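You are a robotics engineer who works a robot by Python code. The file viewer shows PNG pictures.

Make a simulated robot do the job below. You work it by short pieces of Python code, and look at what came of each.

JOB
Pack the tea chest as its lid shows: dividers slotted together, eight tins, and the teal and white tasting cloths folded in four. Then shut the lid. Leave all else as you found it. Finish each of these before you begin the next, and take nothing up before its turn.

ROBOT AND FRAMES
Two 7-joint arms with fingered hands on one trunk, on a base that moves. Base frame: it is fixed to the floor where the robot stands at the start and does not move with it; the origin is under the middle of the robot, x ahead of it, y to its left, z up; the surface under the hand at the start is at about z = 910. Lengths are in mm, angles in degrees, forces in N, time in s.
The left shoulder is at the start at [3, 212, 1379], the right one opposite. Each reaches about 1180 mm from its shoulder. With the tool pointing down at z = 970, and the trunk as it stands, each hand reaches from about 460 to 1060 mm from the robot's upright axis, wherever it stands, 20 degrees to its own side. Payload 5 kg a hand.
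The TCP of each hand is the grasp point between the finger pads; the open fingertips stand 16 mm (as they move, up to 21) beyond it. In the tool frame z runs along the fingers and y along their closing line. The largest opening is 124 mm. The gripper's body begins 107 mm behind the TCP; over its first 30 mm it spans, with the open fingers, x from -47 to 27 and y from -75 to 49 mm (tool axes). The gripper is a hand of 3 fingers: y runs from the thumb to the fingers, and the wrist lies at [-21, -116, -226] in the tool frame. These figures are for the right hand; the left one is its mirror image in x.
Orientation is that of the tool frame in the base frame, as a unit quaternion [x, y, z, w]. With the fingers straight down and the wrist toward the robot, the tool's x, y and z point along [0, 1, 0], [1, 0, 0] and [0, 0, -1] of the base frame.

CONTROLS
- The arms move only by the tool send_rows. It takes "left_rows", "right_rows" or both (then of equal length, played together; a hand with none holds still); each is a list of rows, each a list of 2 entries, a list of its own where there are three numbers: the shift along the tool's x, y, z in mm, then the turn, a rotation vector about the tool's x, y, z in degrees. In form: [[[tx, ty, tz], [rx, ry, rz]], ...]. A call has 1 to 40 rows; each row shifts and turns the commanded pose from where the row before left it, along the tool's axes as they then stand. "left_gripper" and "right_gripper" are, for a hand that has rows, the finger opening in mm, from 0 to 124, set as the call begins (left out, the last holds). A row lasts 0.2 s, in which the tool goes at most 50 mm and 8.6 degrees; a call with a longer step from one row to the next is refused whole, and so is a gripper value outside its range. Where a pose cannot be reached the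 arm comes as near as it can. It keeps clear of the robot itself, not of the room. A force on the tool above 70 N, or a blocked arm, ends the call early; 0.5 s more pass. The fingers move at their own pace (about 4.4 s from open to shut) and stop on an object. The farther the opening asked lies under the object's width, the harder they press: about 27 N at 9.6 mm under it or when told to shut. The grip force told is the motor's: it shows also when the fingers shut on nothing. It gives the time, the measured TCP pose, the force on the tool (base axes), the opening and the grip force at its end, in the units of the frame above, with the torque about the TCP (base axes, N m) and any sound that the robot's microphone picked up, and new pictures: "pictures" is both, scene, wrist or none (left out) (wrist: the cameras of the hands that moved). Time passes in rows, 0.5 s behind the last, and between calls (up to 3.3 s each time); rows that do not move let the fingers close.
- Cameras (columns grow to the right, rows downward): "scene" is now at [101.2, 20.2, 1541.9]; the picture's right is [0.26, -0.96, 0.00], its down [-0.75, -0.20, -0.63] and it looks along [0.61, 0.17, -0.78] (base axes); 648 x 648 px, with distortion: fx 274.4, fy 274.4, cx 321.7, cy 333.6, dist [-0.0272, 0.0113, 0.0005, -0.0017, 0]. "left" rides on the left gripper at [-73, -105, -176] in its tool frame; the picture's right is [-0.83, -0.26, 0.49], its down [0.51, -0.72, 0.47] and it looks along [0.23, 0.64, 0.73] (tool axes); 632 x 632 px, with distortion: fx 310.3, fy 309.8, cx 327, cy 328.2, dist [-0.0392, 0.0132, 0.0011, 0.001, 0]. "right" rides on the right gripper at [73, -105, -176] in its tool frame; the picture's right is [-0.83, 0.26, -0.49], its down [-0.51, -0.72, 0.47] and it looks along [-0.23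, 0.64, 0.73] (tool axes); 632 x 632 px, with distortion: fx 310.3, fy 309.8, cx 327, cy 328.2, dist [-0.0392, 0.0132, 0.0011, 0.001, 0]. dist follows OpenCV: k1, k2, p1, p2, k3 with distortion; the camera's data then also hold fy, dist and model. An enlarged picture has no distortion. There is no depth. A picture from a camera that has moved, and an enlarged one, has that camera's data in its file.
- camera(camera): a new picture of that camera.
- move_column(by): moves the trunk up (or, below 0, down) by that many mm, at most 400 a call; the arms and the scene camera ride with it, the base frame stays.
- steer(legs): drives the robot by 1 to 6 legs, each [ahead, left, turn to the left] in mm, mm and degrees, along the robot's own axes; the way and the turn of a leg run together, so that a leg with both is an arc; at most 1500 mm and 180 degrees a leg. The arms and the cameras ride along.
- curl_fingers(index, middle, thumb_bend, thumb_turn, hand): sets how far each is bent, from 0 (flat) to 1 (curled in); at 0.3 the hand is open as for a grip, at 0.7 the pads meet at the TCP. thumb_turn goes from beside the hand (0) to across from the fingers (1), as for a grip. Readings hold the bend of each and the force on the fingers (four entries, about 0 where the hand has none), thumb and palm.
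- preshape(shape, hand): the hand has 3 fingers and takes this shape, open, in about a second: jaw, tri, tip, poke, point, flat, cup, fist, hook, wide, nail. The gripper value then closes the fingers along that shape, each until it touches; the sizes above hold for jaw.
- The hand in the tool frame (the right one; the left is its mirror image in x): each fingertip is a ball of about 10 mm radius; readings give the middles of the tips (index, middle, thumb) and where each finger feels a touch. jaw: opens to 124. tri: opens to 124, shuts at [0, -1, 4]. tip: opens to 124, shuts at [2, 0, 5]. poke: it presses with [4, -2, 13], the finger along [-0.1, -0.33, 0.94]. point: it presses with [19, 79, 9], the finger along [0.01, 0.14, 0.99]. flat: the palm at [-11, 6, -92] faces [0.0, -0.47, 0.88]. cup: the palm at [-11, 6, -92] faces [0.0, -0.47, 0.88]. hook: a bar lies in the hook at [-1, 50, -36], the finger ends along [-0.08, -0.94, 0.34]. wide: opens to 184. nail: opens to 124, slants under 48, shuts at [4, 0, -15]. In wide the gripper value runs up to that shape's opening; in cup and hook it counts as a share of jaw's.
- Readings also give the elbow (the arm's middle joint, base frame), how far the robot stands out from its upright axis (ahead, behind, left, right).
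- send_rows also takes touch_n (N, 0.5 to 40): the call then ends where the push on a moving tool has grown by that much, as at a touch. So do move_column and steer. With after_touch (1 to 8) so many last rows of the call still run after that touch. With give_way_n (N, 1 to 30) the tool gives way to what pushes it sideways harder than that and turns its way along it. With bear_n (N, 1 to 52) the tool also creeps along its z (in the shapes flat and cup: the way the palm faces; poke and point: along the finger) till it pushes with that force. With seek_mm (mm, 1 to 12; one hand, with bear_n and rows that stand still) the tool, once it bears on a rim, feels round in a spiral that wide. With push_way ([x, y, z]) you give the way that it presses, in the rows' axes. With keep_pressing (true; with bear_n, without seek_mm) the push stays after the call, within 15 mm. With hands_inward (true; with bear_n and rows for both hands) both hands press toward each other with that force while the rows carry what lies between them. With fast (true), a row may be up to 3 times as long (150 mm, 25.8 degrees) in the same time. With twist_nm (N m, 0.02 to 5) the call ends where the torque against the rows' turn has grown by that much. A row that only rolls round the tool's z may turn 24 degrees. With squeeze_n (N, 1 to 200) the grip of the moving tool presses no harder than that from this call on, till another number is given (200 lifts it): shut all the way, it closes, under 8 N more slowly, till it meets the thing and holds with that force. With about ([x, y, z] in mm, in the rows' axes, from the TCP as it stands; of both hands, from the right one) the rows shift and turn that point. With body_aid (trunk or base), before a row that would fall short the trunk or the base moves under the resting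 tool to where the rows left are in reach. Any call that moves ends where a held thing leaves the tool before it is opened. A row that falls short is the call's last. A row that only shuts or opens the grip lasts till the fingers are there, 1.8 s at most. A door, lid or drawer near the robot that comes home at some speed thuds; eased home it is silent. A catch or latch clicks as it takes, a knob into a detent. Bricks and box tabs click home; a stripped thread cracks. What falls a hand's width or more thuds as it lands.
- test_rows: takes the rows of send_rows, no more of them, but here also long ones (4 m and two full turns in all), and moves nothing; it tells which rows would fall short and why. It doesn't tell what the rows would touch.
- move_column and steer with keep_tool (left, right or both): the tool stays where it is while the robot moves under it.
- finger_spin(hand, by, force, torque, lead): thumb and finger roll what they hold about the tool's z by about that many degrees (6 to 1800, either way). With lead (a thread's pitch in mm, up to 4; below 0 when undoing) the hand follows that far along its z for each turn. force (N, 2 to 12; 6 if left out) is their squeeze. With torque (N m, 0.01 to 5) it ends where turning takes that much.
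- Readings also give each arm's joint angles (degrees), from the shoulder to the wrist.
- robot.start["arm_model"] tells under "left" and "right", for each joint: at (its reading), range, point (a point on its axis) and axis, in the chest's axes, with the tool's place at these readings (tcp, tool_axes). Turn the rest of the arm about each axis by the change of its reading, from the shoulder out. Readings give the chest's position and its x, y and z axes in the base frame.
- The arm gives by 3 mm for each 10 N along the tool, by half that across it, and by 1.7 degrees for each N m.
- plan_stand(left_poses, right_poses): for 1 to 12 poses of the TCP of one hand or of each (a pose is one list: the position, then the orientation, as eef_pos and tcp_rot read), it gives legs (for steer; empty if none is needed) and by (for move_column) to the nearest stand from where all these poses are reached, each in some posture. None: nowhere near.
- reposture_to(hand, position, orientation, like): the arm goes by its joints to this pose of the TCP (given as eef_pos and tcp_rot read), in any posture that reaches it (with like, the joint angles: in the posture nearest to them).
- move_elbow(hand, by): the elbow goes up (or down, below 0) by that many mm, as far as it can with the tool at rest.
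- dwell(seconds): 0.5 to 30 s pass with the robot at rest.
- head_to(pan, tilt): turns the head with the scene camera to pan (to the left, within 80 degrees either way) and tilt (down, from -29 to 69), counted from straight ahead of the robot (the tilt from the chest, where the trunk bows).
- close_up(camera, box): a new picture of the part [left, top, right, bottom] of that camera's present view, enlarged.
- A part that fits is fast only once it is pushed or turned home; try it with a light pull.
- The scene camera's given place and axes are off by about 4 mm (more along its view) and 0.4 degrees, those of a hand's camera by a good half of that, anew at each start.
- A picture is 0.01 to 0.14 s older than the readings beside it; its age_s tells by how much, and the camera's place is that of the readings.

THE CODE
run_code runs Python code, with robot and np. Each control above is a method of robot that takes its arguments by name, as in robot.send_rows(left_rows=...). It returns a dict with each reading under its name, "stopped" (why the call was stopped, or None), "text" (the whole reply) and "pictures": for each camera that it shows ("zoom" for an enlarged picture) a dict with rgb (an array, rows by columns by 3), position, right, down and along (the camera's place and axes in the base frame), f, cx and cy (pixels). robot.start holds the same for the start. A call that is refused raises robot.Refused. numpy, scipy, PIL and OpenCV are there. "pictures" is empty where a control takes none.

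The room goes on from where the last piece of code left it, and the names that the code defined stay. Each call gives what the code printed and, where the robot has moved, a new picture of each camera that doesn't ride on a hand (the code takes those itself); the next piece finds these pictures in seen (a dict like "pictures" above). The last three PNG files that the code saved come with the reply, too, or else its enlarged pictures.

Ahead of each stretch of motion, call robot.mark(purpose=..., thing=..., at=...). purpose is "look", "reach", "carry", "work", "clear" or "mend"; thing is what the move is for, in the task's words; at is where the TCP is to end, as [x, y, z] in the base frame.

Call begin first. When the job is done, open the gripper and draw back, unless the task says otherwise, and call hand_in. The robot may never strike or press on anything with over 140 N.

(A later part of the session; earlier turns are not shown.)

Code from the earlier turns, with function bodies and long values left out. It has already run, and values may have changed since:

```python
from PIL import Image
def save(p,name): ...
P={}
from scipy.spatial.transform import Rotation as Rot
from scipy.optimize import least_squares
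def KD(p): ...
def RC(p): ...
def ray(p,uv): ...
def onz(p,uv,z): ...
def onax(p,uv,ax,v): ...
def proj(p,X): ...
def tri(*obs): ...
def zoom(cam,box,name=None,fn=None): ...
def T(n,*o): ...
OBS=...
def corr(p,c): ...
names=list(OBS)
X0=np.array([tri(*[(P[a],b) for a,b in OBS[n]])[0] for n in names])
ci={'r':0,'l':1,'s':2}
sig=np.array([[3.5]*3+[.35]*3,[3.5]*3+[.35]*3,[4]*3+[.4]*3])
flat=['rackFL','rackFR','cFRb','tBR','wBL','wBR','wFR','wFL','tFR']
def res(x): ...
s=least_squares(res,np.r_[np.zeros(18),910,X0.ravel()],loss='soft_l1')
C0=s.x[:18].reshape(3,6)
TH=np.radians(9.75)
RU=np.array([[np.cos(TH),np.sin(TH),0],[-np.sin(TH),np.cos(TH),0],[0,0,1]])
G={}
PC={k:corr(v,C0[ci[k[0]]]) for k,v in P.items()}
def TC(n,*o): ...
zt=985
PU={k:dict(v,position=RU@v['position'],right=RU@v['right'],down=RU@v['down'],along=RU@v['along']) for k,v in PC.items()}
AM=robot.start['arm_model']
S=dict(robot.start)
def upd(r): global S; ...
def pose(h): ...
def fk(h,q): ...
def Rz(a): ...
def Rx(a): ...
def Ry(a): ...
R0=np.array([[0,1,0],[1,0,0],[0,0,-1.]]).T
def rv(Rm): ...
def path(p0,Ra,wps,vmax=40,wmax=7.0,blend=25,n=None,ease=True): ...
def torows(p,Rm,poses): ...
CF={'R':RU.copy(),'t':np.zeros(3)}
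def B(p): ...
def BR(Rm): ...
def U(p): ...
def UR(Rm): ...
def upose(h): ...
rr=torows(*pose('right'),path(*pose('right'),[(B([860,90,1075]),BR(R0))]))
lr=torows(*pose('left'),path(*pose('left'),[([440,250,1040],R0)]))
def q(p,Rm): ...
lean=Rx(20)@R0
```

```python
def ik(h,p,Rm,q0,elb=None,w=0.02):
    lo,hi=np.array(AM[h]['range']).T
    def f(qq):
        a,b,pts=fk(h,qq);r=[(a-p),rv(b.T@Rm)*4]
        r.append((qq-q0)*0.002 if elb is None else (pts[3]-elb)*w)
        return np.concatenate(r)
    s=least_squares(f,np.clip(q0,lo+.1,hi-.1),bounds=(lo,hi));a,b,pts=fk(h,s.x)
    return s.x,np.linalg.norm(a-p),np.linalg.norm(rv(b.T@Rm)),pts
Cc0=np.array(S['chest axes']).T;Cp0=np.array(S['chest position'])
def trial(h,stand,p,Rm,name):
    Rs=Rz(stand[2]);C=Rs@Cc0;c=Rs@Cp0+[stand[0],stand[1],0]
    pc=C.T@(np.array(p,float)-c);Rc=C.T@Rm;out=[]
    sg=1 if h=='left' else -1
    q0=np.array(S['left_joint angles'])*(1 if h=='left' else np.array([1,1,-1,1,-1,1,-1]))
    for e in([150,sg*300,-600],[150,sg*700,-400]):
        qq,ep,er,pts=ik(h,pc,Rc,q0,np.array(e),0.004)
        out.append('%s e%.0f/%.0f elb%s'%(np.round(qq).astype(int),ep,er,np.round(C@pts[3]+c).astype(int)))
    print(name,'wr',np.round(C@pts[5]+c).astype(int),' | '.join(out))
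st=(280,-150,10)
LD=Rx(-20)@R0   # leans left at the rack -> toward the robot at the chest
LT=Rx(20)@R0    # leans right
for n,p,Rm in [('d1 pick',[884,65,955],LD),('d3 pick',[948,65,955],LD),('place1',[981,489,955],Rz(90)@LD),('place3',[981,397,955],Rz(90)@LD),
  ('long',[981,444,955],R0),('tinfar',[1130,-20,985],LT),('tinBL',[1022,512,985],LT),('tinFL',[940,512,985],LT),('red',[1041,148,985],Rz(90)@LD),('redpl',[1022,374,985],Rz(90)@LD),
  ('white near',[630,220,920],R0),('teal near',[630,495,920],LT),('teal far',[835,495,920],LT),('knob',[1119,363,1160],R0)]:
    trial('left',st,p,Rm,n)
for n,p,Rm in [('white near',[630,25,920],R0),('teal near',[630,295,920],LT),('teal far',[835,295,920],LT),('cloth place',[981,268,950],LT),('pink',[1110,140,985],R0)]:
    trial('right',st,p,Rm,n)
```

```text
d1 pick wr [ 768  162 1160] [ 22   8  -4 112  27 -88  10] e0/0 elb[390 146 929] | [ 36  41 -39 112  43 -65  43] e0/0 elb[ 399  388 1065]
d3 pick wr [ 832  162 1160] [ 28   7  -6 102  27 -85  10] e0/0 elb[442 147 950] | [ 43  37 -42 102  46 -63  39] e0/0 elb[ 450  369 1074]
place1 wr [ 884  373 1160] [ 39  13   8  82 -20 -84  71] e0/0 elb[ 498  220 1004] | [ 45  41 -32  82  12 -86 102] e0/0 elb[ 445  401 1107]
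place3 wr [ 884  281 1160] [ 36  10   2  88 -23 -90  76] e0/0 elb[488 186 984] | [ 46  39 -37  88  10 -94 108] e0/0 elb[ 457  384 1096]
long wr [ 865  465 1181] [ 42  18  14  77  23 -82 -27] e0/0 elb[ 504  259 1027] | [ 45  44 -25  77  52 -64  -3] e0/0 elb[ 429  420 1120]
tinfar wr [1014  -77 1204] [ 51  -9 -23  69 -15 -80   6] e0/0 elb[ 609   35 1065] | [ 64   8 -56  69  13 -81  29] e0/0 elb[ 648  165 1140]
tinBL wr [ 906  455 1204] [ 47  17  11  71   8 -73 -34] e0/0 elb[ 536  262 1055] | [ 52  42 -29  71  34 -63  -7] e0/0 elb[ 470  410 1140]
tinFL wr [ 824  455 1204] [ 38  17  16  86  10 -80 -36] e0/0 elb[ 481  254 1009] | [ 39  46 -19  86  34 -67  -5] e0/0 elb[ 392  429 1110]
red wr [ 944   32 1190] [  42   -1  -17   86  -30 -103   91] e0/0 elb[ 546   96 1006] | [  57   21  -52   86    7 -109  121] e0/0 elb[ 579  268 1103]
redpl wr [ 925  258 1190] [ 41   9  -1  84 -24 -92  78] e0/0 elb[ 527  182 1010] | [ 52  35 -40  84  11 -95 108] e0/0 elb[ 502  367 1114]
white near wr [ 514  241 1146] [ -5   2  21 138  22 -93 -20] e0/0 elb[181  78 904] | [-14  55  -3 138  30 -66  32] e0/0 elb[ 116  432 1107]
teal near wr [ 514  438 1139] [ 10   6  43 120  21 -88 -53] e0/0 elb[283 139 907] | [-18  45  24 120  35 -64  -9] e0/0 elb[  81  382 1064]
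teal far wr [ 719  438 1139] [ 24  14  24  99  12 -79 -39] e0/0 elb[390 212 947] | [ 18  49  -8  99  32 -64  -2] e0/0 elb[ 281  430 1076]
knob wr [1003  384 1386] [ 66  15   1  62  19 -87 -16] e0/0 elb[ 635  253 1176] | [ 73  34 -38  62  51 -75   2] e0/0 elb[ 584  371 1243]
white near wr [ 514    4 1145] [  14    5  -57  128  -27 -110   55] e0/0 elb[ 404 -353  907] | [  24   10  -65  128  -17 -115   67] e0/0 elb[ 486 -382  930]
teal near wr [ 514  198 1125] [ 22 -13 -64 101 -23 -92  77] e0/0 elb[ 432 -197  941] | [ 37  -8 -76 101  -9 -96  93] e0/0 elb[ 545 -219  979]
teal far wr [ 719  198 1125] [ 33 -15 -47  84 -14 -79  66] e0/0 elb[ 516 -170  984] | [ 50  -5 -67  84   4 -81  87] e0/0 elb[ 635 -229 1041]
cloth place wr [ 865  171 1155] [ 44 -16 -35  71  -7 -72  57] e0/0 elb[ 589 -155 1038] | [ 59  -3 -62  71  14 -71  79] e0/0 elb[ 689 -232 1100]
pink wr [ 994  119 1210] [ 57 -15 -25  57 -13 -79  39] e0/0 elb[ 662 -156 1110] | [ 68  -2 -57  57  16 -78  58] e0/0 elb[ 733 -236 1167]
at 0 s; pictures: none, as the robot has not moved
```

```python
robot.mark(purpose='reach',thing='dividers on their rack',at=[float(x) for x in B([529,396,1066])])
r=upd(robot.steer(legs=[[282,-153,19.6]]))
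print(r['text'])
print(upose('left')[0],upose('right')[0],U(S['left_elbow']))
def shot(cam,name,fn=None):
    p=robot.camera(camera=cam)['pictures'][cam];P[name]=p
    if fn:save(p,fn)
    return p
shot('right','r1','a.png');shot('left','l1','b.png');shot('scene','s1')
```

```text
clock: 2.7
left_eef_pos: [453.2, 475.7, 1066.0]
left_tcp_rot: [0.581, 0.814, 0.002, -0.001]
left_force: [-0.2, 0.1, 0.2]
left_torque: [-0.03, -0.01, -0.01]
left_finger_gap: 123.6
left_finger_force: 0.0
left_shape: jaw
left_bend: [0.3, 0.3, 0.3, 0.97]
left_finger forces: [0.1, 0.0, 0.1, 0.0, 0.0, 0.0]
left_fingertips: [[-8.9, 70.1, 4.1], [15.6, 71.1, 5.5], [-0.5, -72.1, 2.0]]
left_joint angles: [-12.6, 31.1, 47.2, 139.6, 54.5, -97.5, -1.4]
left_elbow: [38.1, 315.1, 996.9]
right_eef_pos: [906.2, 229.5, 1084.4]
right_tcp_rot: [0.576, 0.818, 0.003, 0.001]
right_force: [0.4, 0.0, 0.0]
right_torque: [-0.01, 0.08, 0.03]
right_finger_gap: 123.7
right_finger_force: 0.0
right_shape: jaw
right_bend: [0.3, 0.3, 0.3, 0.97]
right_finger forces: [0.1, 0.0, 0.1, 0.0, 0.0, 0.1]
right_fingertips: [[9.2, 70.3, 3.2], [-15.8, 71.6, 5.1], [-0.4, -71.8, 1.6]]
right_joint angles: [70.8, 16.2, -67.2, 100.6, 31.0, -95.6, 67.8]
right_elbow: [808.1, -255.8, 1186.3]
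trunk travel left (down, up): [-563.0, 0.0]
robot x, y, heading: [297.7, -106.0, 19.6]
stands out: [780.0, 260.0, 590.0, 390.0]
chest position: [281.9, -109.3, 1381.4]
chest axes: [[0.9364, 0.3308, -0.1171], [-0.3331, 0.9429, -0.0001], [0.1104, 0.0391, 0.9931]]
head pan, tilt: [15.3, 50.9]
[ 527.2  392.1 1066. ] [ 932.    72.7 1084.4] [ 90.9 304.1 996.9]
at 3 s; pictures: scene, a.png, b.png
```

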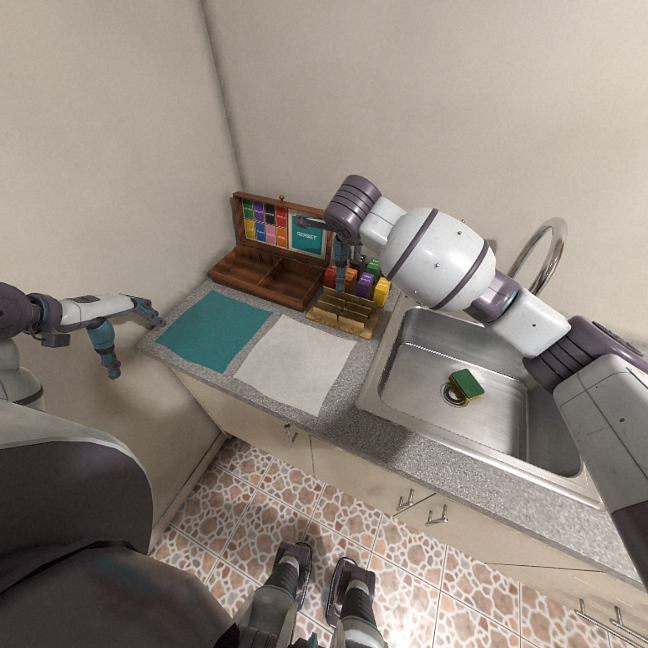

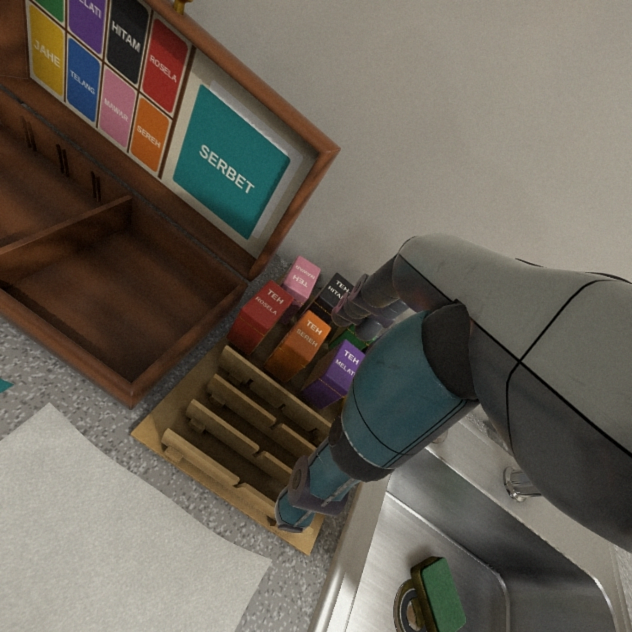

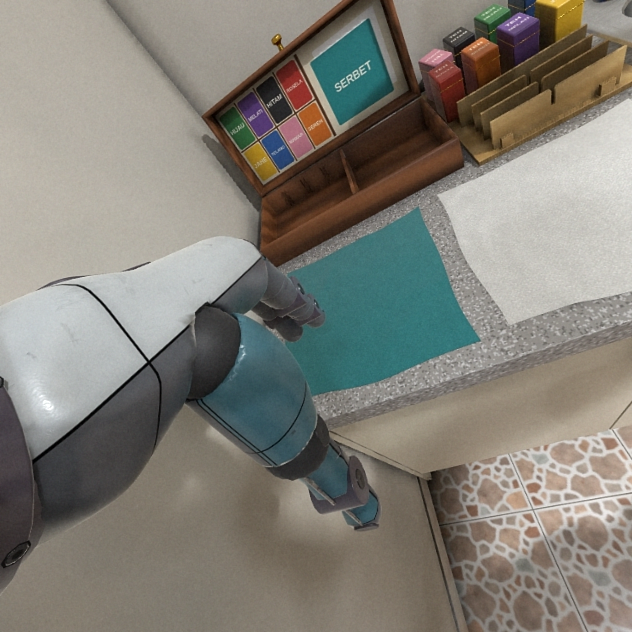

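```python
zoom('right',[110,240,370,500],'r1z','a.png')
zoom('left',[410,0,632,222],'l1z','b.png')
zoom('scene',[290,240,400,350],'s1z','c.png')
zoom('right',[0,0,350,350],'r1z2');zoom('left',[190,20,450,280],'l1z2');zoom('scene',[200,180,340,320],'s1z2');zoom('scene',[130,220,380,470],'s1z3');zoom('right',[0,100,130,230],'r1z3')
```

```text
at 3 s; pictures: a.png, b.png, c.png
```

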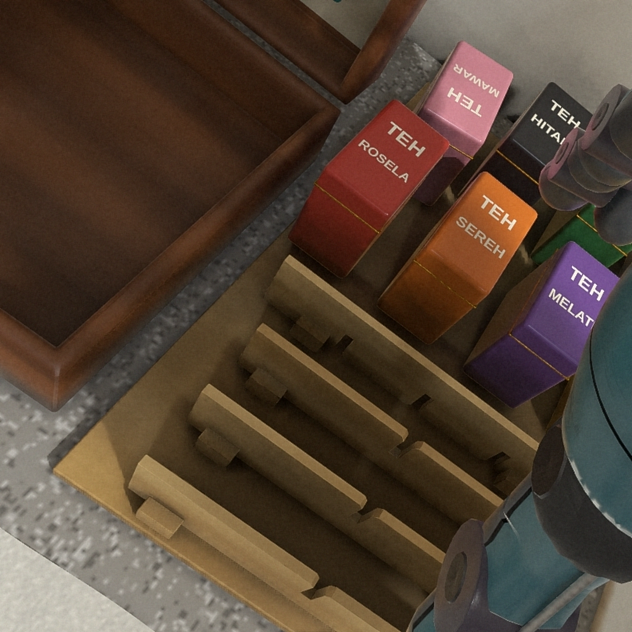

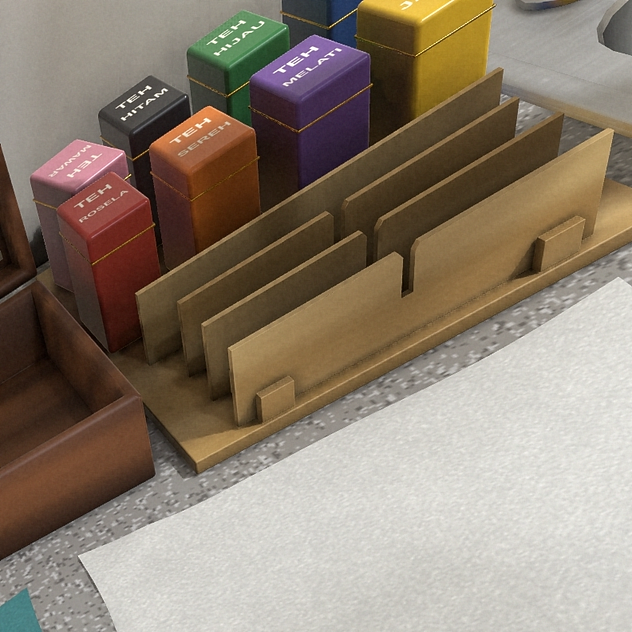

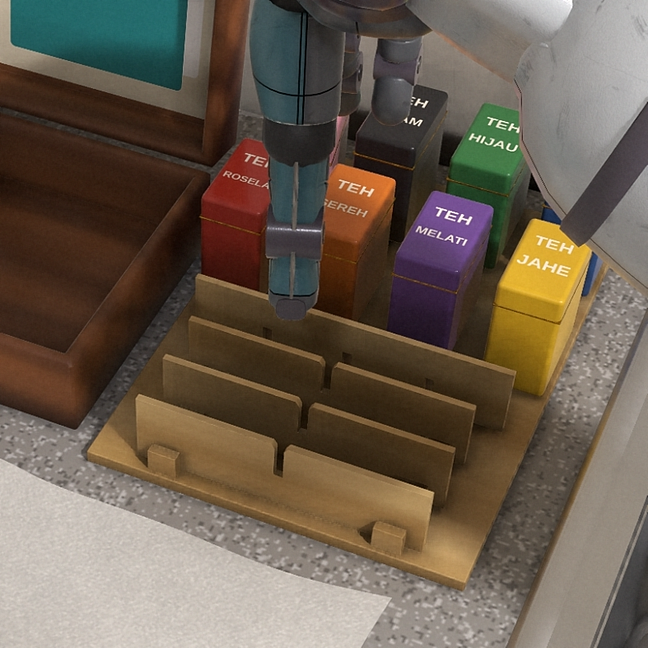

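```python
save(P['r1z3'],'a.png');save(P['l1z2'],'b.png');save(P['s1z2'],'c.png')
```

```text
at 3 s; pictures: a.png, b.png, c.png
```

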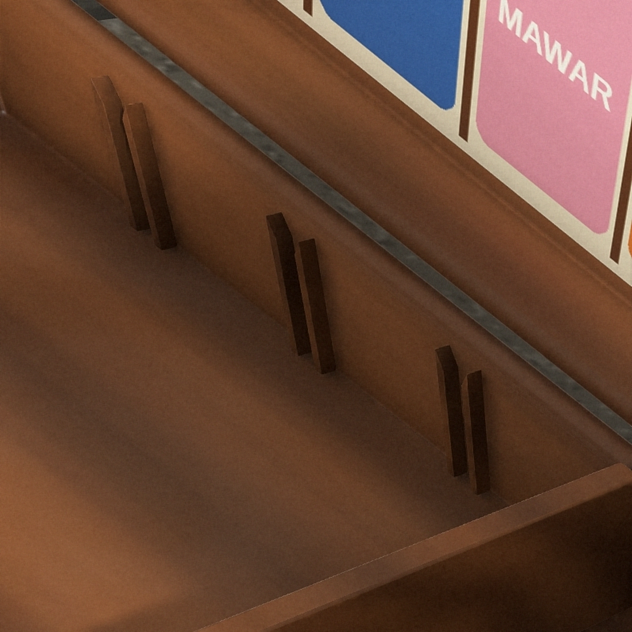

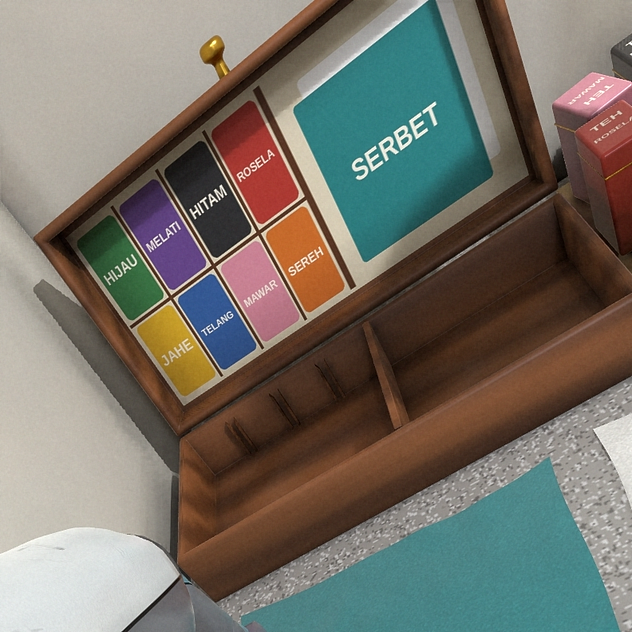

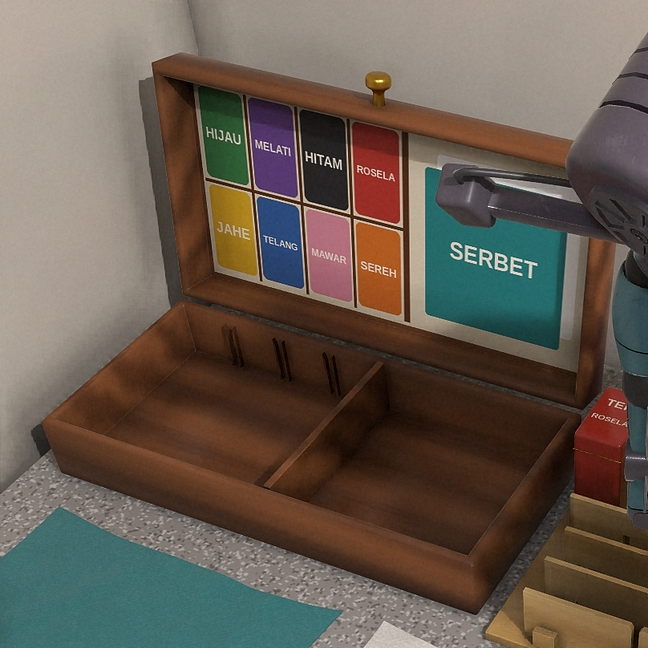

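```python
add={
'rackFL':[('l1z',(198,473)),('s1z',(87,460))],
'rackFR':[('s1z',(464,590))],
'd1L':[('r1z',(141,460)),('l1z',(229,348)),('s1z',(136,397))],
'd1R':[('l1z',(612,130)),('s1z',(433,493))],
'd2L':[('r1z',(205,388)),('l1z',(203,325)),('s1z',(163,357))],
'd2R':[('l1z',(563,115)),('s1z',(455,448))],
'd3L':[('r1z',(259,326)),('l1z',(179,305)),('s1z',(189,319))],
'd3R':[('l1z',(519,98)),('s1z',(475,406))],
'LL':[('r1z',(287,258)),('l1z',(137,295)),('s1z',(196,277))],
'LR':[('l1z',(503,68)),('s1z',(515,373))],
'cFRb':[('r1z',(56,412)),('l1z',(156,474)),('s1z',(76,429)),('s1z2',(476,613))],
'cFRt':[('l1z',(141,399)),('s1z',(70,369)),('s1z2',(474,566))],
'cBRt':[('r1z',(339,107)),('l1z',(37,282)),('s1z2',(580,412))],
'lidTL':[('l1z2',(35,238)),('s1z2',(152,63))],
'knob':[('l1z2',(211,46)),('s1z2',(378,80))],
'cBLt':[('l1z2',(180,438)),('s1z2',(181,301))],
'pB':[('l1z2',(367,323)),('s1z2',(380,363)),('r1z3',(625,471))],
'pF':[('l1z2',(405,427)),('s1z2',(267,486))],
'tBR':[('l1z2',(550,458)),('s1z2',(341,611)),('l1z',(27,589))],
'wBL':[('l1z',(79,556)),('s1z2',(384,621)),('r1',(49,403))],
'wBR':[('l1z',(619,277)),('s1z',(390,596)),('r1',(272,561))],
'wFL':[('l1',(510,324))],'tFR':[('l1',(481,342))],
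'g1a':[('s0z6',(284,163)),('r1z3',(99,78)),('s1z2',(225,326))],'g1b':[('s0z6',(303,165)),('r1z3',(134,104))],
'g2a':[('s0z6',(390,169)),('r1z3',(274,214)),('s1z2',(274,338))],'g2b':[('s0z6',(408,170)),('r1z3',(308,240)),('s1z2',(284,341))],
'g3a':[('s0z6',(495,174)),('r1z3',(442,347)),('s1z2',(324,352))],'g3b':[('s0z6',(513,175)),('r1z3',(474,372)),('s1z2',(334,355))],
'redFL':[('r0z3',(105,351)),('l0z',(133,326)),('s0z',(137,217)),('r1z',(314,183)),('l1z',(93,265)),('s1z',(201,216))],
'redFR':[('r0z3',(277,446)),('l0z',(181,284)),('s0z',(196,220)),('r1z',(380,232)),('l1z',(155,225))],
'purFL':[('r0z4',(95,426)),('l1z',(298,131)),('s1z',(393,273)),('r1z',(508,333))],
'purFR':[('r0z4',(241,508)),('l1z',(371,85)),('s1z',(455,292))],
'yelFL':[('r0z4',(323,553)),('l0z',(361,119)),('l1z',(415,55)),('s1z',(493,302))],
}
for k,v in add.items():OBS[k]=OBS.get(k,[])+v
names=list(OBS)
def rigid(p,Rm,t):
    q=dict(p);q['position']=Rm@np.array(p['position'])+t
    for k in('right','down','along'):q[k]=Rm@np.array(p[k])
    return q
def cview(k,x):
    C=x[:18].reshape(3,6);c=C[ci[k[0]]].copy()
    if k[1]=='1':
        c=np.r_[Rz(19.4)@c[:3],Rz(19.4)@c[3:]];return corr(P[k],c)
    return rigid(corr(P[k],c),Rz(x[21]),np.array([x[19],x[20],0]))
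X0=np.array([tri(*[(P[a],b) for a,b in OBS[n]])[0] for n in names])
def res(x):
    C=x[:18].reshape(3,6);X=x[22:].reshape(-1,3);r=list((C/sig).ravel());r+=[(x[18]-910)/3,x[19]/15,x[20]/15,x[21]/1.5];cv={}
    for i,n in enumerate(names):
        for a,b in OBS[n]:
            if a not in cv:cv[a]=cview(a,x)
            r+=list((proj(cv[a],X[i])[0]-b)/1.5)
        if n in flat:r.append((X[i,2]-x[18])/1.5)
    return np.array(r)
s=least_squares(res,np.r_[np.zeros(18),910,0,0,0,X0.ravel()],loss='soft_l1');XB=s.x
print(np.array2string(s.x[:18].reshape(3,6),precision=2),s.x[18:22],np.sqrt(np.mean(s.fun**2)))
for n,X in zip(names,s.x[22:].reshape(-1,3)):G[n]=X;print(n,U(X))
```

```text
[[ 1.13 -0.9  -4.62  0.02  0.4  -0.28]
 [-1.48  3.51 -0.06 -0.4  -0.19  0.62]
 [ 0.37 -2.53 -0.51  0.24  0.03 -0.2 ]] [913.9  -1.8   0.4   0.1] 0.6980864518565822
rackFL [870.3 171.5 914.2]
rackFR [871.8 -36.9 912.9]
d1L [880.5 146.1 962.7]
d1R [880.7 -11.3 962.1]
d2L [912.4 145.9 962.6]
d2R [912.1 -11.6 961.7]
d3L [944.5 146.1 962.2]
d3R [944.2 -11.7 962. ]
LL [976.  156.4 962.8]
LR [975.5 -22.1 962.7]
cFRb [888.5 187.2 913.8]
cFRt [888.8 187.8 959.3]
cBRt [1062.6  188.1  961.1]
lidTR [1111.   185.4 1132.7]
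lidTL [1097.2  543.3 1134.3]
knob [1113.5  364.4 1149. ]
cBLt [1059.6  542.5  962.7]
pB [1053.   352.1  962.9]
pF [897.5 352.9 961.6]
tBR [851.7 273.  914.1]
wBL [855.4 241.6 914.4]
wBR [850.5  -5.5 914.2]
wFR [601.4   2.2 914.5]
wFL [607.9 247.  913.8]
tFR [600.7 280.1 913.8]
g1a [1054.   497.2  956.1]
g1b [1055.1  489.5  955.3]
g2a [1053.7  450.3  956.7]
g2b [1055.   442.7  955.4]
g3a [1053.1  403.7  957. ]
g3b [1054.1  395.9  956. ]
redFL [1006.7  168.3  976.6]
redFR [1007.4  132.7  976.2]
purFL [1006.6   56.9  976.4]
purFR [1006.3   21.7  976.5]
yelFL [1006.3    1.2  976.9]
at 3 s; pictures: none, as the robot has not moved
```

```python
def rep(r,hs=('left',)):
    for h in hs:
        p,Rm=upose(h)
        print(h,'U',p,'eul(z,x,y)',np.array2string(Rot.from_matrix(Rm@R0.T).as_euler('ZXY',degrees=True),precision=2),'F',CF['R']@np.array(S[h+'_force']),'Tq',np.array2string(CF['R']@np.array(S[h+'_torque']),precision=2),'gap',S[h+'_finger_gap'],'gf',S[h+'_finger_force'],'elb',U(S[h+'_elbow']),'q',np.round(S[h+'_joint angles']).astype(int))
    known=('clock','left_','right_','trunk','robot x','stands','chest','head')
    print('stopped:',r['stopped'],'|',[l for l in r['text'].split('\n') if not l.startswith(known)])
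CMD={}
def plan(h,wps,start=None,**k):
    p,Rm=start or pose(h)
    ps=path(p,Rm,[(B(a),BR(b)) for a,b in wps],**k)
    return torows(p,Rm,ps)
def go(L=None,R=None,lg=None,rg=None,n=None,vmax=40,wmax=7,blend=25,hold=0,test=True,ease=True,**kw):
    W={h:w for h,w in(('left',L),('right',R)) if w}
    if n is None:n=max(len(plan(h,w,vmax=vmax,wmax=wmax,blend=blend,ease=ease)) for h,w in W.items())
    a={h+'_rows':plan(h,w,vmax=vmax,wmax=wmax,blend=blend,n=n,ease=ease)+[[[0,0,0],[0,0,0]]]*hold for h,w in W.items()}
    if test:
        t=robot.test_rows(**a)['text']
        if 'short' in t:print(t);raise RuntimeError('not in reach')
    if lg is not None:a['left_gripper']=lg
    if rg is not None:a['right_gripper']=rg
    r=upd(robot.send_rows(**a,**kw));rep(r,tuple(W));return r
def mark(pu,th,p):robot.mark(purpose=pu,thing=th,at=[float(x) for x in B(p)])
LD=Rx(-15)@R0
mark('reach','first short divider',[881,59,954])
go(L=[([800,130,1045],LD),([881,59,1000],LD)],R=[([890,-120,1080],Rz(10)@R0),([820,-300,1060],Rz(10)@R0)],lg=13,n=19)
print(S['left_fingertips'])
shot('left','l2','a.png');zoom('left',[190,270,490,570],'l2z','b.png');zoom('scene',[270,230,400,360],'s2z','c.png')
```

```text
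left U [880.4  58.9 999.9] eul(z,x,y) [ -0.01 -14.92   0.05] F [ 0.1  0.3 -0.1] Tq [-0.06  0.01 -0.03] gap 12.1 gf 0.0 elb [410.5 216.7 957.9] q [ 27  17 -14 115  29 -90  21]
right U [ 819.9 -299.2 1059.9] eul(z,x,y) [ 9.95  0.07 -0.09] F [ 0.1  0.1 -0.2] Tq [ 0.    0.   -0.01] gap 123.7 gf 0.1 elb [ 554.3 -753.7 1243. ] q [ 53  67 -56 137  41 -80  65]
stopped: None | ["left joints allow a turn about the tool's z of: [210.0, -50.0]", "right joints allow a turn about the tool's z of: [90.0, -240.0]"]
[[-8.4, 16.8, 5.4], [15.9, 15.9, 4.7], [0.7, -17.2, 3.7]]
at 7 s; pictures: scene, a.png, b.png, c.png
```

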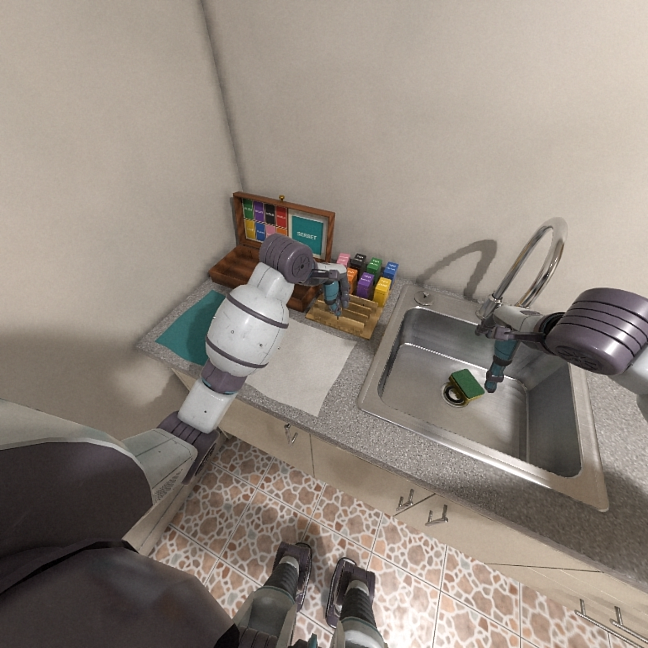

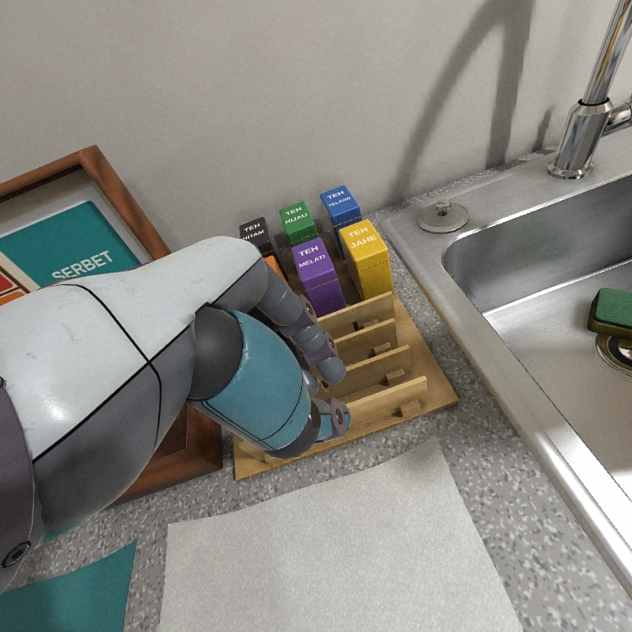

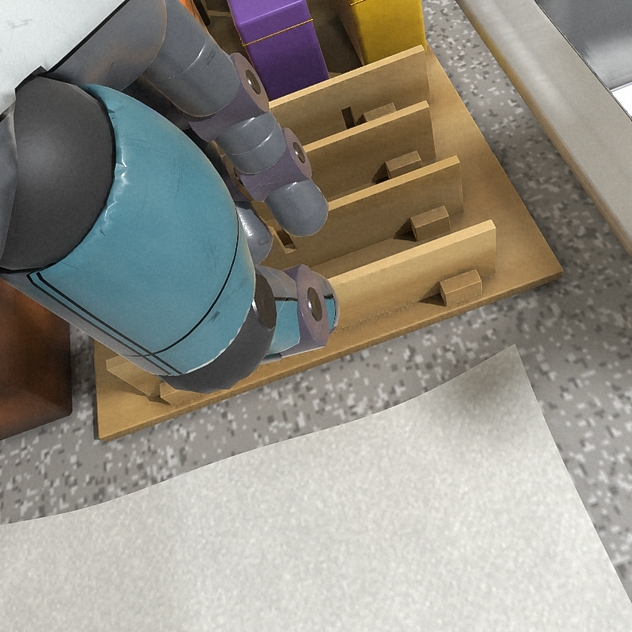

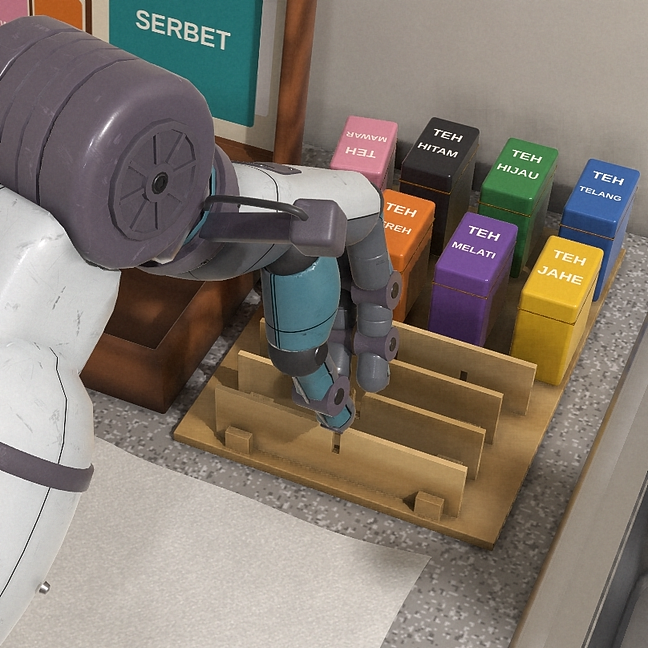

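```python
from PIL import ImageDraw
def toU(p):return rigid(p,CF['R'],CF['t'])
SC=np.r_[Rz(19.4)@XB[12:15],Rz(19.4)@XB[15:18]]
def sU(k):return toU(corr(P[k],SC))
GU={k:U(v) for k,v in G.items()}
def overlay(p,pts=(),segs=(),circ=(),fn='a.png',scale=1):
    im=Image.fromarray(p['rgb']).resize((p['rgb'].shape[1]*scale,p['rgb'].shape[0]*scale),Image.LANCZOS);d=ImageDraw.Draw(im)
    f=lambda X:(proj(p,X)+.5)*scale-.5
    for X in pts:
        u,v=f(X)[0];d.line([u-4,v,u+4,v],fill='red');d.line([u,v-4,u,v+4],fill='red')
    for a,b in segs:
        d.line([tuple(z) for z in f(np.linspace(a,b,8))],fill=(0,255,0))
    for X,r in circ:
        o=np.array(p['position']);w=X-o;w/=np.linalg.norm(w);e1=np.cross(w,[0,1,0.3]);e1/=np.linalg.norm(e1);e2=np.cross(w,e1)
        d.line([tuple(z) for z in f([X+r*(np.cos(t)*e1+np.sin(t)*e2) for t in np.linspace(0,2*np.pi,30)])],fill='yellow')
    im.save(fn)
def tips(h):
    p,Rm=upose(h);return [p+Rm@np.array(t) for t in S[h+'_fingertips']]
overlay(toU(P['l2z']),GU.values(),circ=[(t,10) for t in tips('left')],fn='a.png')
overlay(sU('s2z'),GU.values(),circ=[(t,10) for t in tips('left')],fn='b.png')
def pnp(p,obs,sg=(4,.6),px=1.5):
    def f(c):return np.r_[c[:3]/sg[0],c[3:]/sg[1],np.concatenate([(proj(corr(p,c),GU[n] if isinstance(n,str) else n)[0]-uv)/px for n,uv in obs])]
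    s=least_squares(f,np.zeros(6),loss='soft_l1');return s.x,np.sqrt(np.mean(s.fun[6:]**2))*px
ob=[('d1R',(495,222)),('d2R',(458,157)),('d3R',(428,102)),('LR',(423,48)),('rackFL',(100,441)),('rackFR',(563,276)),('cFRb',(71,416)),('wBR',(514,345)),('purFL',(244,43)),('purFR',(311,19))]
c,e=pnp(toU(P['l2z']),ob);print(np.array2string(c,precision=2),e)
def shiftat(p,c,X):  # where a point that the told camera puts at X really is in the model
    o=np.array(p['position']);return o+c[:3]+Rot.from_rotvec(np.radians(c[3:])).as_matrix()@(X-o)-X
print('model minus told at TCP',shiftat(toU(P['l2z']),c,upose('left')[0]))
```

```text
[-3.7   3.1  -3.01 -0.47 -0.3   0.8 ] 1.6886113132813105
model minus told at TCP [-3.1  3.  -2.7]
at 7 s; pictures: a.png, b.png
```

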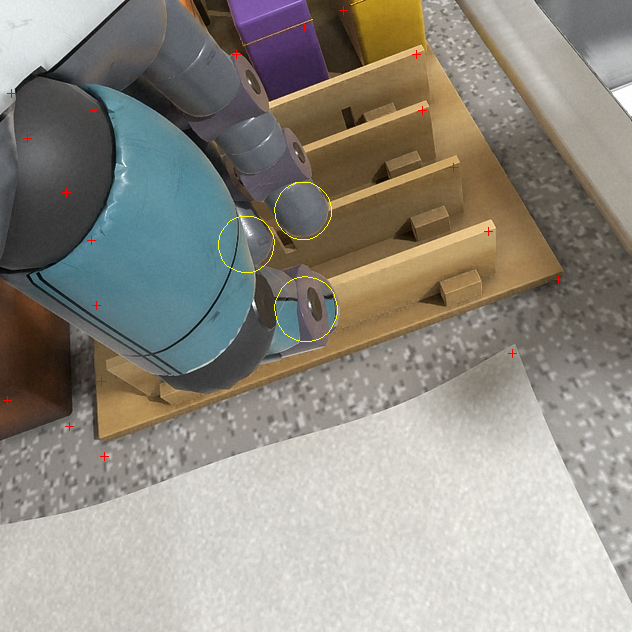

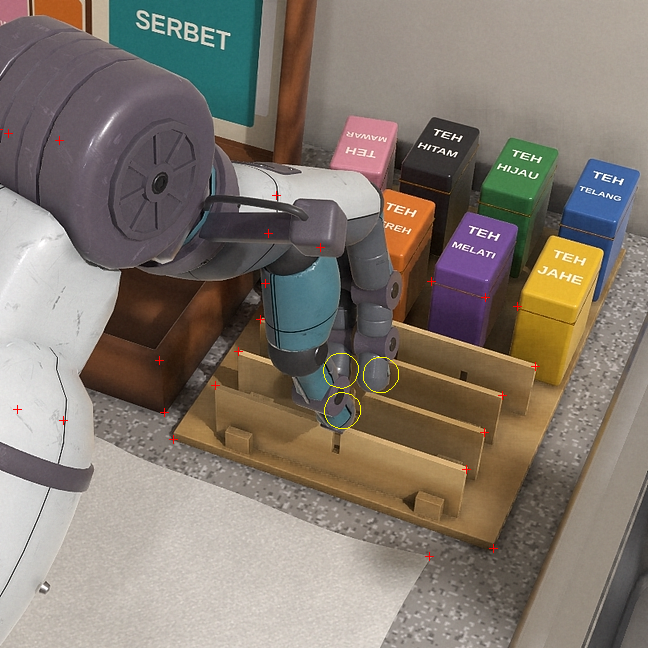

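```python
OFFR=np.array([-3.1,3.2,-2.7])  # model minus told, at the rack
LDp=Rz(-0.6)@LD
g=np.array([880.6,59.4,954])-OFFR
mark('reach','first short divider',g)
go(L=[([g[0],g[1],985],LDp),(g,LDp)],vmax=15,blend=8,touch_n=6)
def grip(h,w,n=1,**kw):
    r=upd(robot.send_rows(**{h+'_rows':[[[0,0,0],[0,0,0]]]*n,h+'_gripper':w},**kw));rep(r,(h,));print(S[h+'_fingertips'],S[h+'_finger forces']);return r
zoom('left',[230,290,450,510],'l3z','a.png')
```

```text
left U [883.5  56.3 970.8] eul(z,x,y) [ -0.55 -14.95  -0.35] F [-0.5  0.1  1. ] Tq [-0.03  0.02 -0.04] gap 13.1 gf 0.2 elb [397.3 209.8 950.9] q [ 25  16 -14 114  28 -86  19]
stopped: stopped in row 4 (left hand): the force on the tool changed by as much as was asked; the commanded pose now lies on the row's line, as far along as the tool got | ["left joints allow a turn about the tool's z of: [210.0, -60.0]", "stopped in row 4 (left hand): the force on the tool changed by as much as was asked; the commanded pose now lies on the row's line, as far along as the tool got"]
at 9 s; pictures: scene, a.png
```

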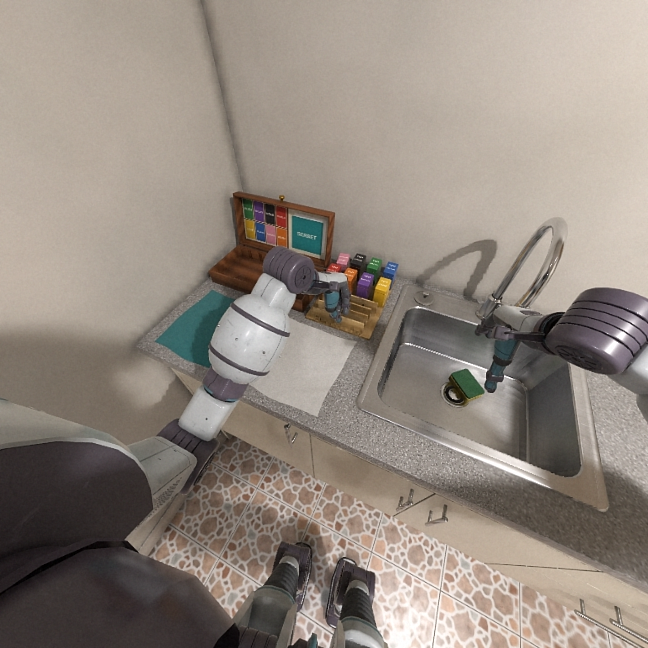

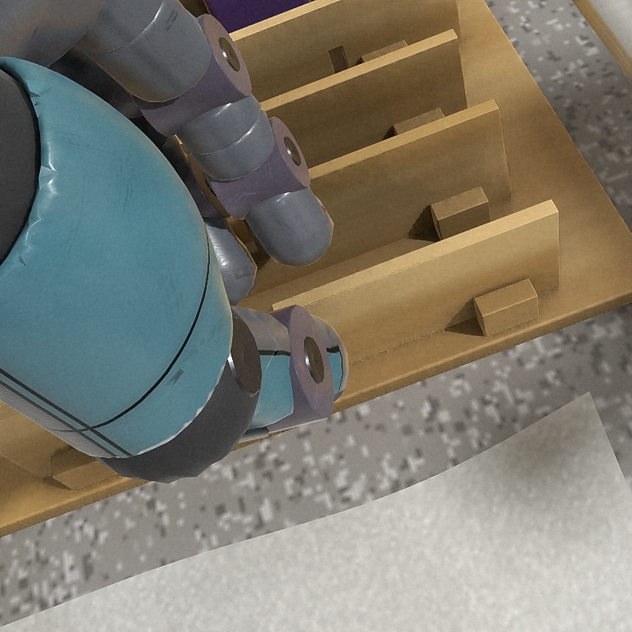

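```python
print(r['text'] if False else {k:v for k,v in S.items() if k.startswith('left')})
zoom('scene',[310,275,370,335],'s3z','a.png')
overlay(sU('s3z'),GU.values(),circ=[(t+OFFR,10) for t in tips('left')],fn='b.png')
print([t+OFFR for t in tips('left')])
shot('right','r3','c.png')
```

```text
{'left_eef_pos': [861.2, 205.1, 970.8], 'left_tcp_rot': [0.642, 0.755, -0.082, 0.101], 'left_force': [-0.5, 0.0, 1.0], 'left_torque': [-0.03, 0.02, -0.04], 'left_finger_gap': 13.1, 'left_finger_force': 0.2, 'left_shape': 'jaw', 'left_bend': [0.66, 0.67, 0.66, 1.0], 'left_finger forces': [0.1, 1.5, 0.0, 0.0, 0.1, 0.0], 'left_fingertips': [[-8.4, 16.8, 5.4], [14.4, 16.0, 3.7], [0.7, -17.2, 3.7]], 'left_joint angles': [25.0, 16.2, -13.7, 113.5, 27.9, -86.2, 19.1], 'left_elbow': [356.0, 274.0, 950.9], "left joints allow a turn about the tool's z of": [210.0, -60.0], 'left_touch': [None, [18.8, 32.8, 4.7], None]}
[array([897.1,  49.9, 965.1]), array([896.5,  72.3, 960.9]), array([863.2,  59.4, 964.2])]
at 9 s; pictures: a.png, b.png, c.png
```

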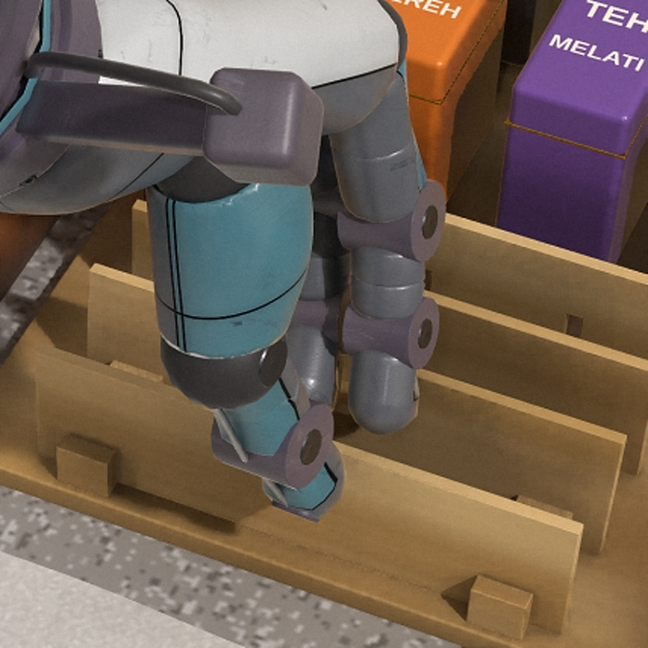

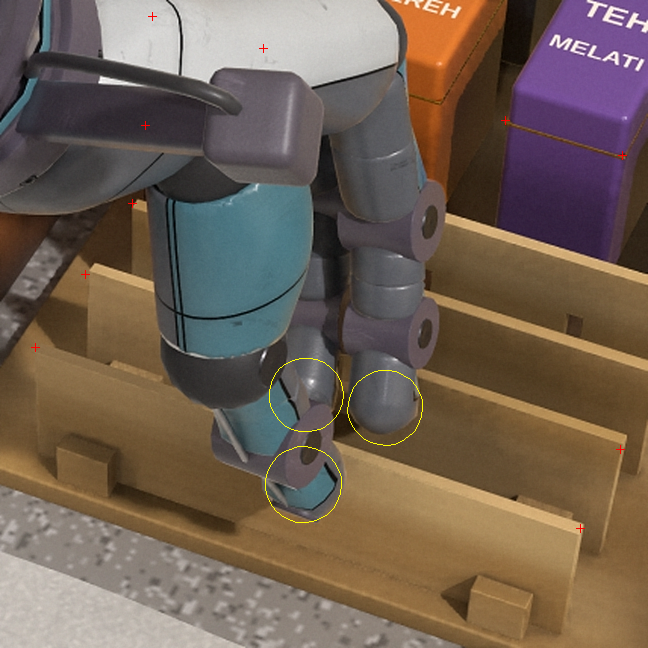

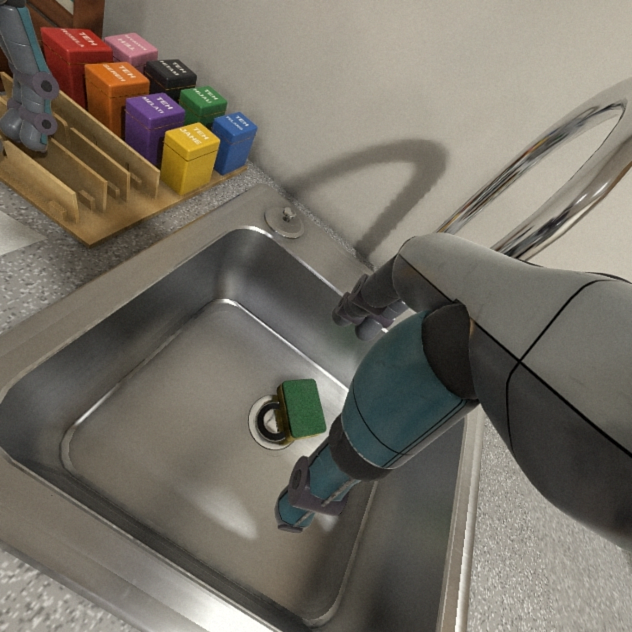

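```python
zoom('right',[0,50,130,180],'r3z','a.png')
overlay(toU(P['r3z']),GU.values(),circ=[(t,10) for t in tips('left')],fn='b.png')
```

```text
at 9 s; pictures: a.png, b.png
```

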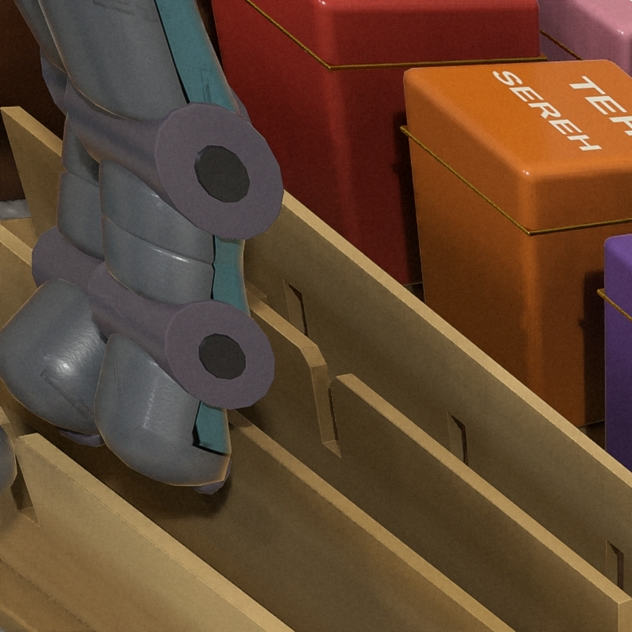

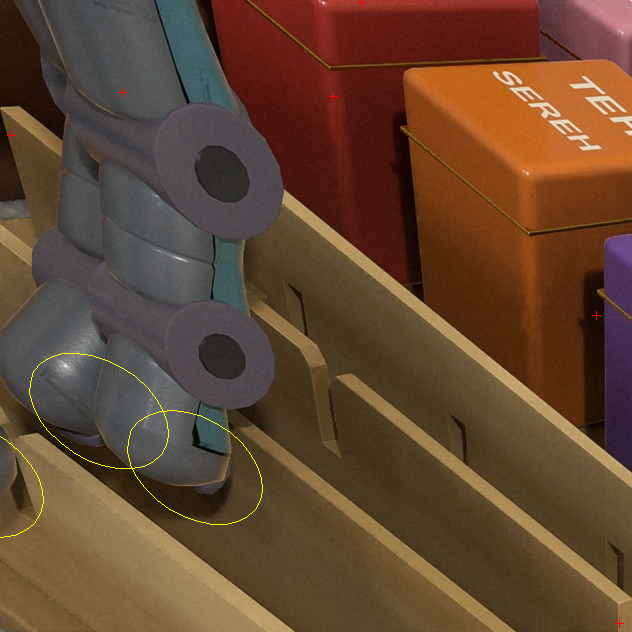

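```python
pl,Rl=upose('left')
ob=[('d1R',(556,203)),('d2R',(496,102)),('d3R',(456,33)),('wBR',(589,392))]
l3=corr(toU(P['l3z']),np.array([-3.7,3.1,-3.0,-.47,-.3,.8]));s3=sU('s3z')
for n,uv in ob:print(n,proj(l3,GU[n])[0],uv)
for n,uv in [('d1R',(581,523)),('d2R',(626,437)),('d3L',(92,266)),('LL',(134,201)),('purFL',(505,122))]:print(n,proj(s3,GU[n])[0],uv)
for n,a,b in [('idx DIP',(293,152),(426,333)),('idx PIP',(230,53),(431,219)),('thumb IP',(315,360),(311,448))]:
    X,e=tri((l3,a),(s3,b));print(n,X,e,'tool',Rl.T@(X-OFFR-pl))
print('touch',pl+Rl@np.array([18.8,32.8,4.7])+OFFR)
for n in('d1R','d2R','d3R','LR'):print(n,GU[n])
```

```text
d1R [553.6 203.3] (556, 203)
d2R [500.9 111.4] (496, 102)
d3R [455.2  31.3] (456, 33)
wBR [588.9 394.4] (589, 392)
d1R [580.3 528.8] (581, 523)
d2R [620.3 449.3] (626, 437)
d3L [132.8 203.8] (92, 266)
LL [145.5 125.6] (134, 201)
purFL [505.9 120.6] (505, 122)
idx DIP [903.7  43.1 989.7] [0.5 0.5] tool [-21.2  23.5 -16.6]
idx PIP [ 913.4   47.8 1019.4] [0.9 0.9] tool [-24.2  33.4 -46.4]
thumb IP [849.3  52.8 995.1] [0.1 0.1] tool [-13.7 -30.9 -24.5]
touch [913.4  76.2 958.9]
d1R [880.7 -11.3 962.1]
d2R [912.1 -11.6 961.7]
d3R [944.2 -11.7 962. ]
LR [975.5 -22.1 962.7]
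at 9 s; pictures: none, as the robot has not moved
```

```python
g=np.array([881.7,56.2,958.0])
mark('reach','first short divider',g)
go(L=[([g[0],g[1],969],LDp),(g,LDp)],n=5,blend=2,lg=9,touch_n=6)
print(S['left_fingertips'],S['left_finger forces'],S.get('left_touch'))
zoom('left',[230,290,450,510],'l4z','a.png');zoom('right',[0,60,130,190],'r4z','b.png')
```

```text
left U [882.8  56.1 971.5] eul(z,x,y) [ -0.52 -15.1   -0.17] F [-0.3 -1.1  3.9] Tq [ 0.08 -0.15 -0.01] gap 8.2 gf 0.1 elb [397.4 210.7 950.8] q [ 25  16 -14 114  28 -86  19]
stopped: stopped in row 4 (left hand): the force on the tool changed by as much as was asked; the commanded pose now lies on the row's line, as far along as the tool got | ["left joints allow a turn about the tool's z of: [210.0, -60.0]", "stopped in row 4 (left hand): the force on the tool changed by as much as was asked; the commanded pose now lies on the row's line, as far along as the tool got"]
[[-8.0, 14.7, 5.0], [16.1, 14.6, 4.9], [-0.4, -16.0, 3.7]] [0.0, 4.1, 0.0, 0.0, 0.0, 0.1] [None, [19.0, 32.1, 4.2], None]
at 10 s; pictures: scene, a.png, b.png
```

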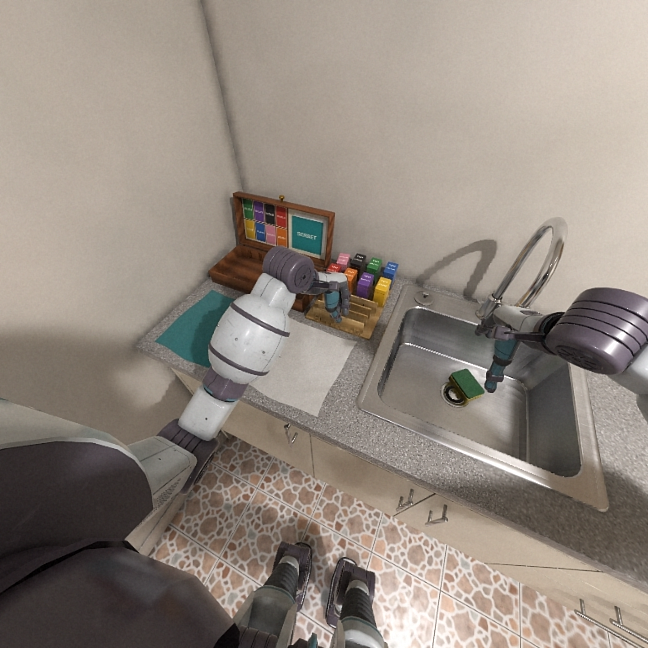

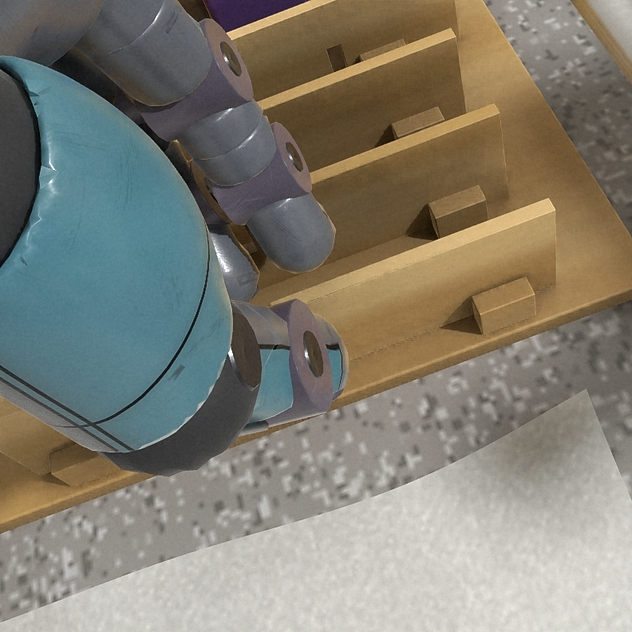

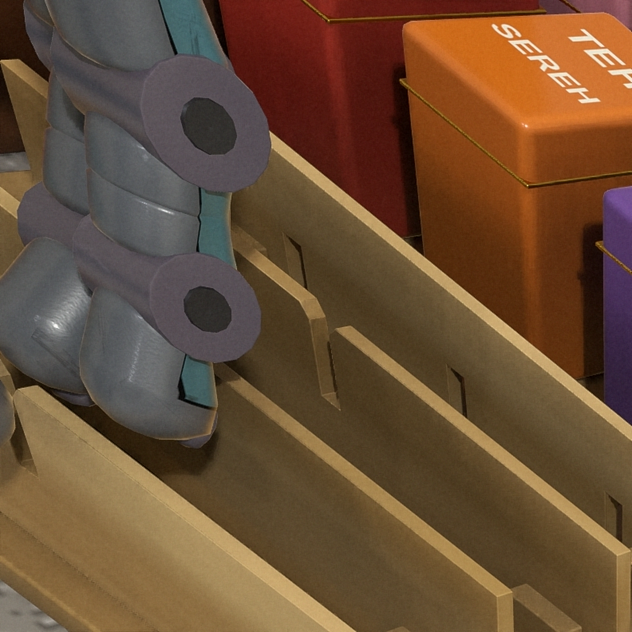

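```python
zoom('right',[315,240,435,360],'rfz','a.png');zoom('scene',[465,300,565,400],'sfz','b.png');zoom('left',[280,340,360,420],'lfz','c.png')
print(S['right_fingertips'],S['left_bend'])
```

```text
[[9.2, 70.3, 3.2], [-15.8, 71.6, 5.1], [-0.4, -71.8, 1.6]] [0.67, 0.67, 0.67, 1.0]
at 10 s; pictures: a.png, b.png, c.png
```

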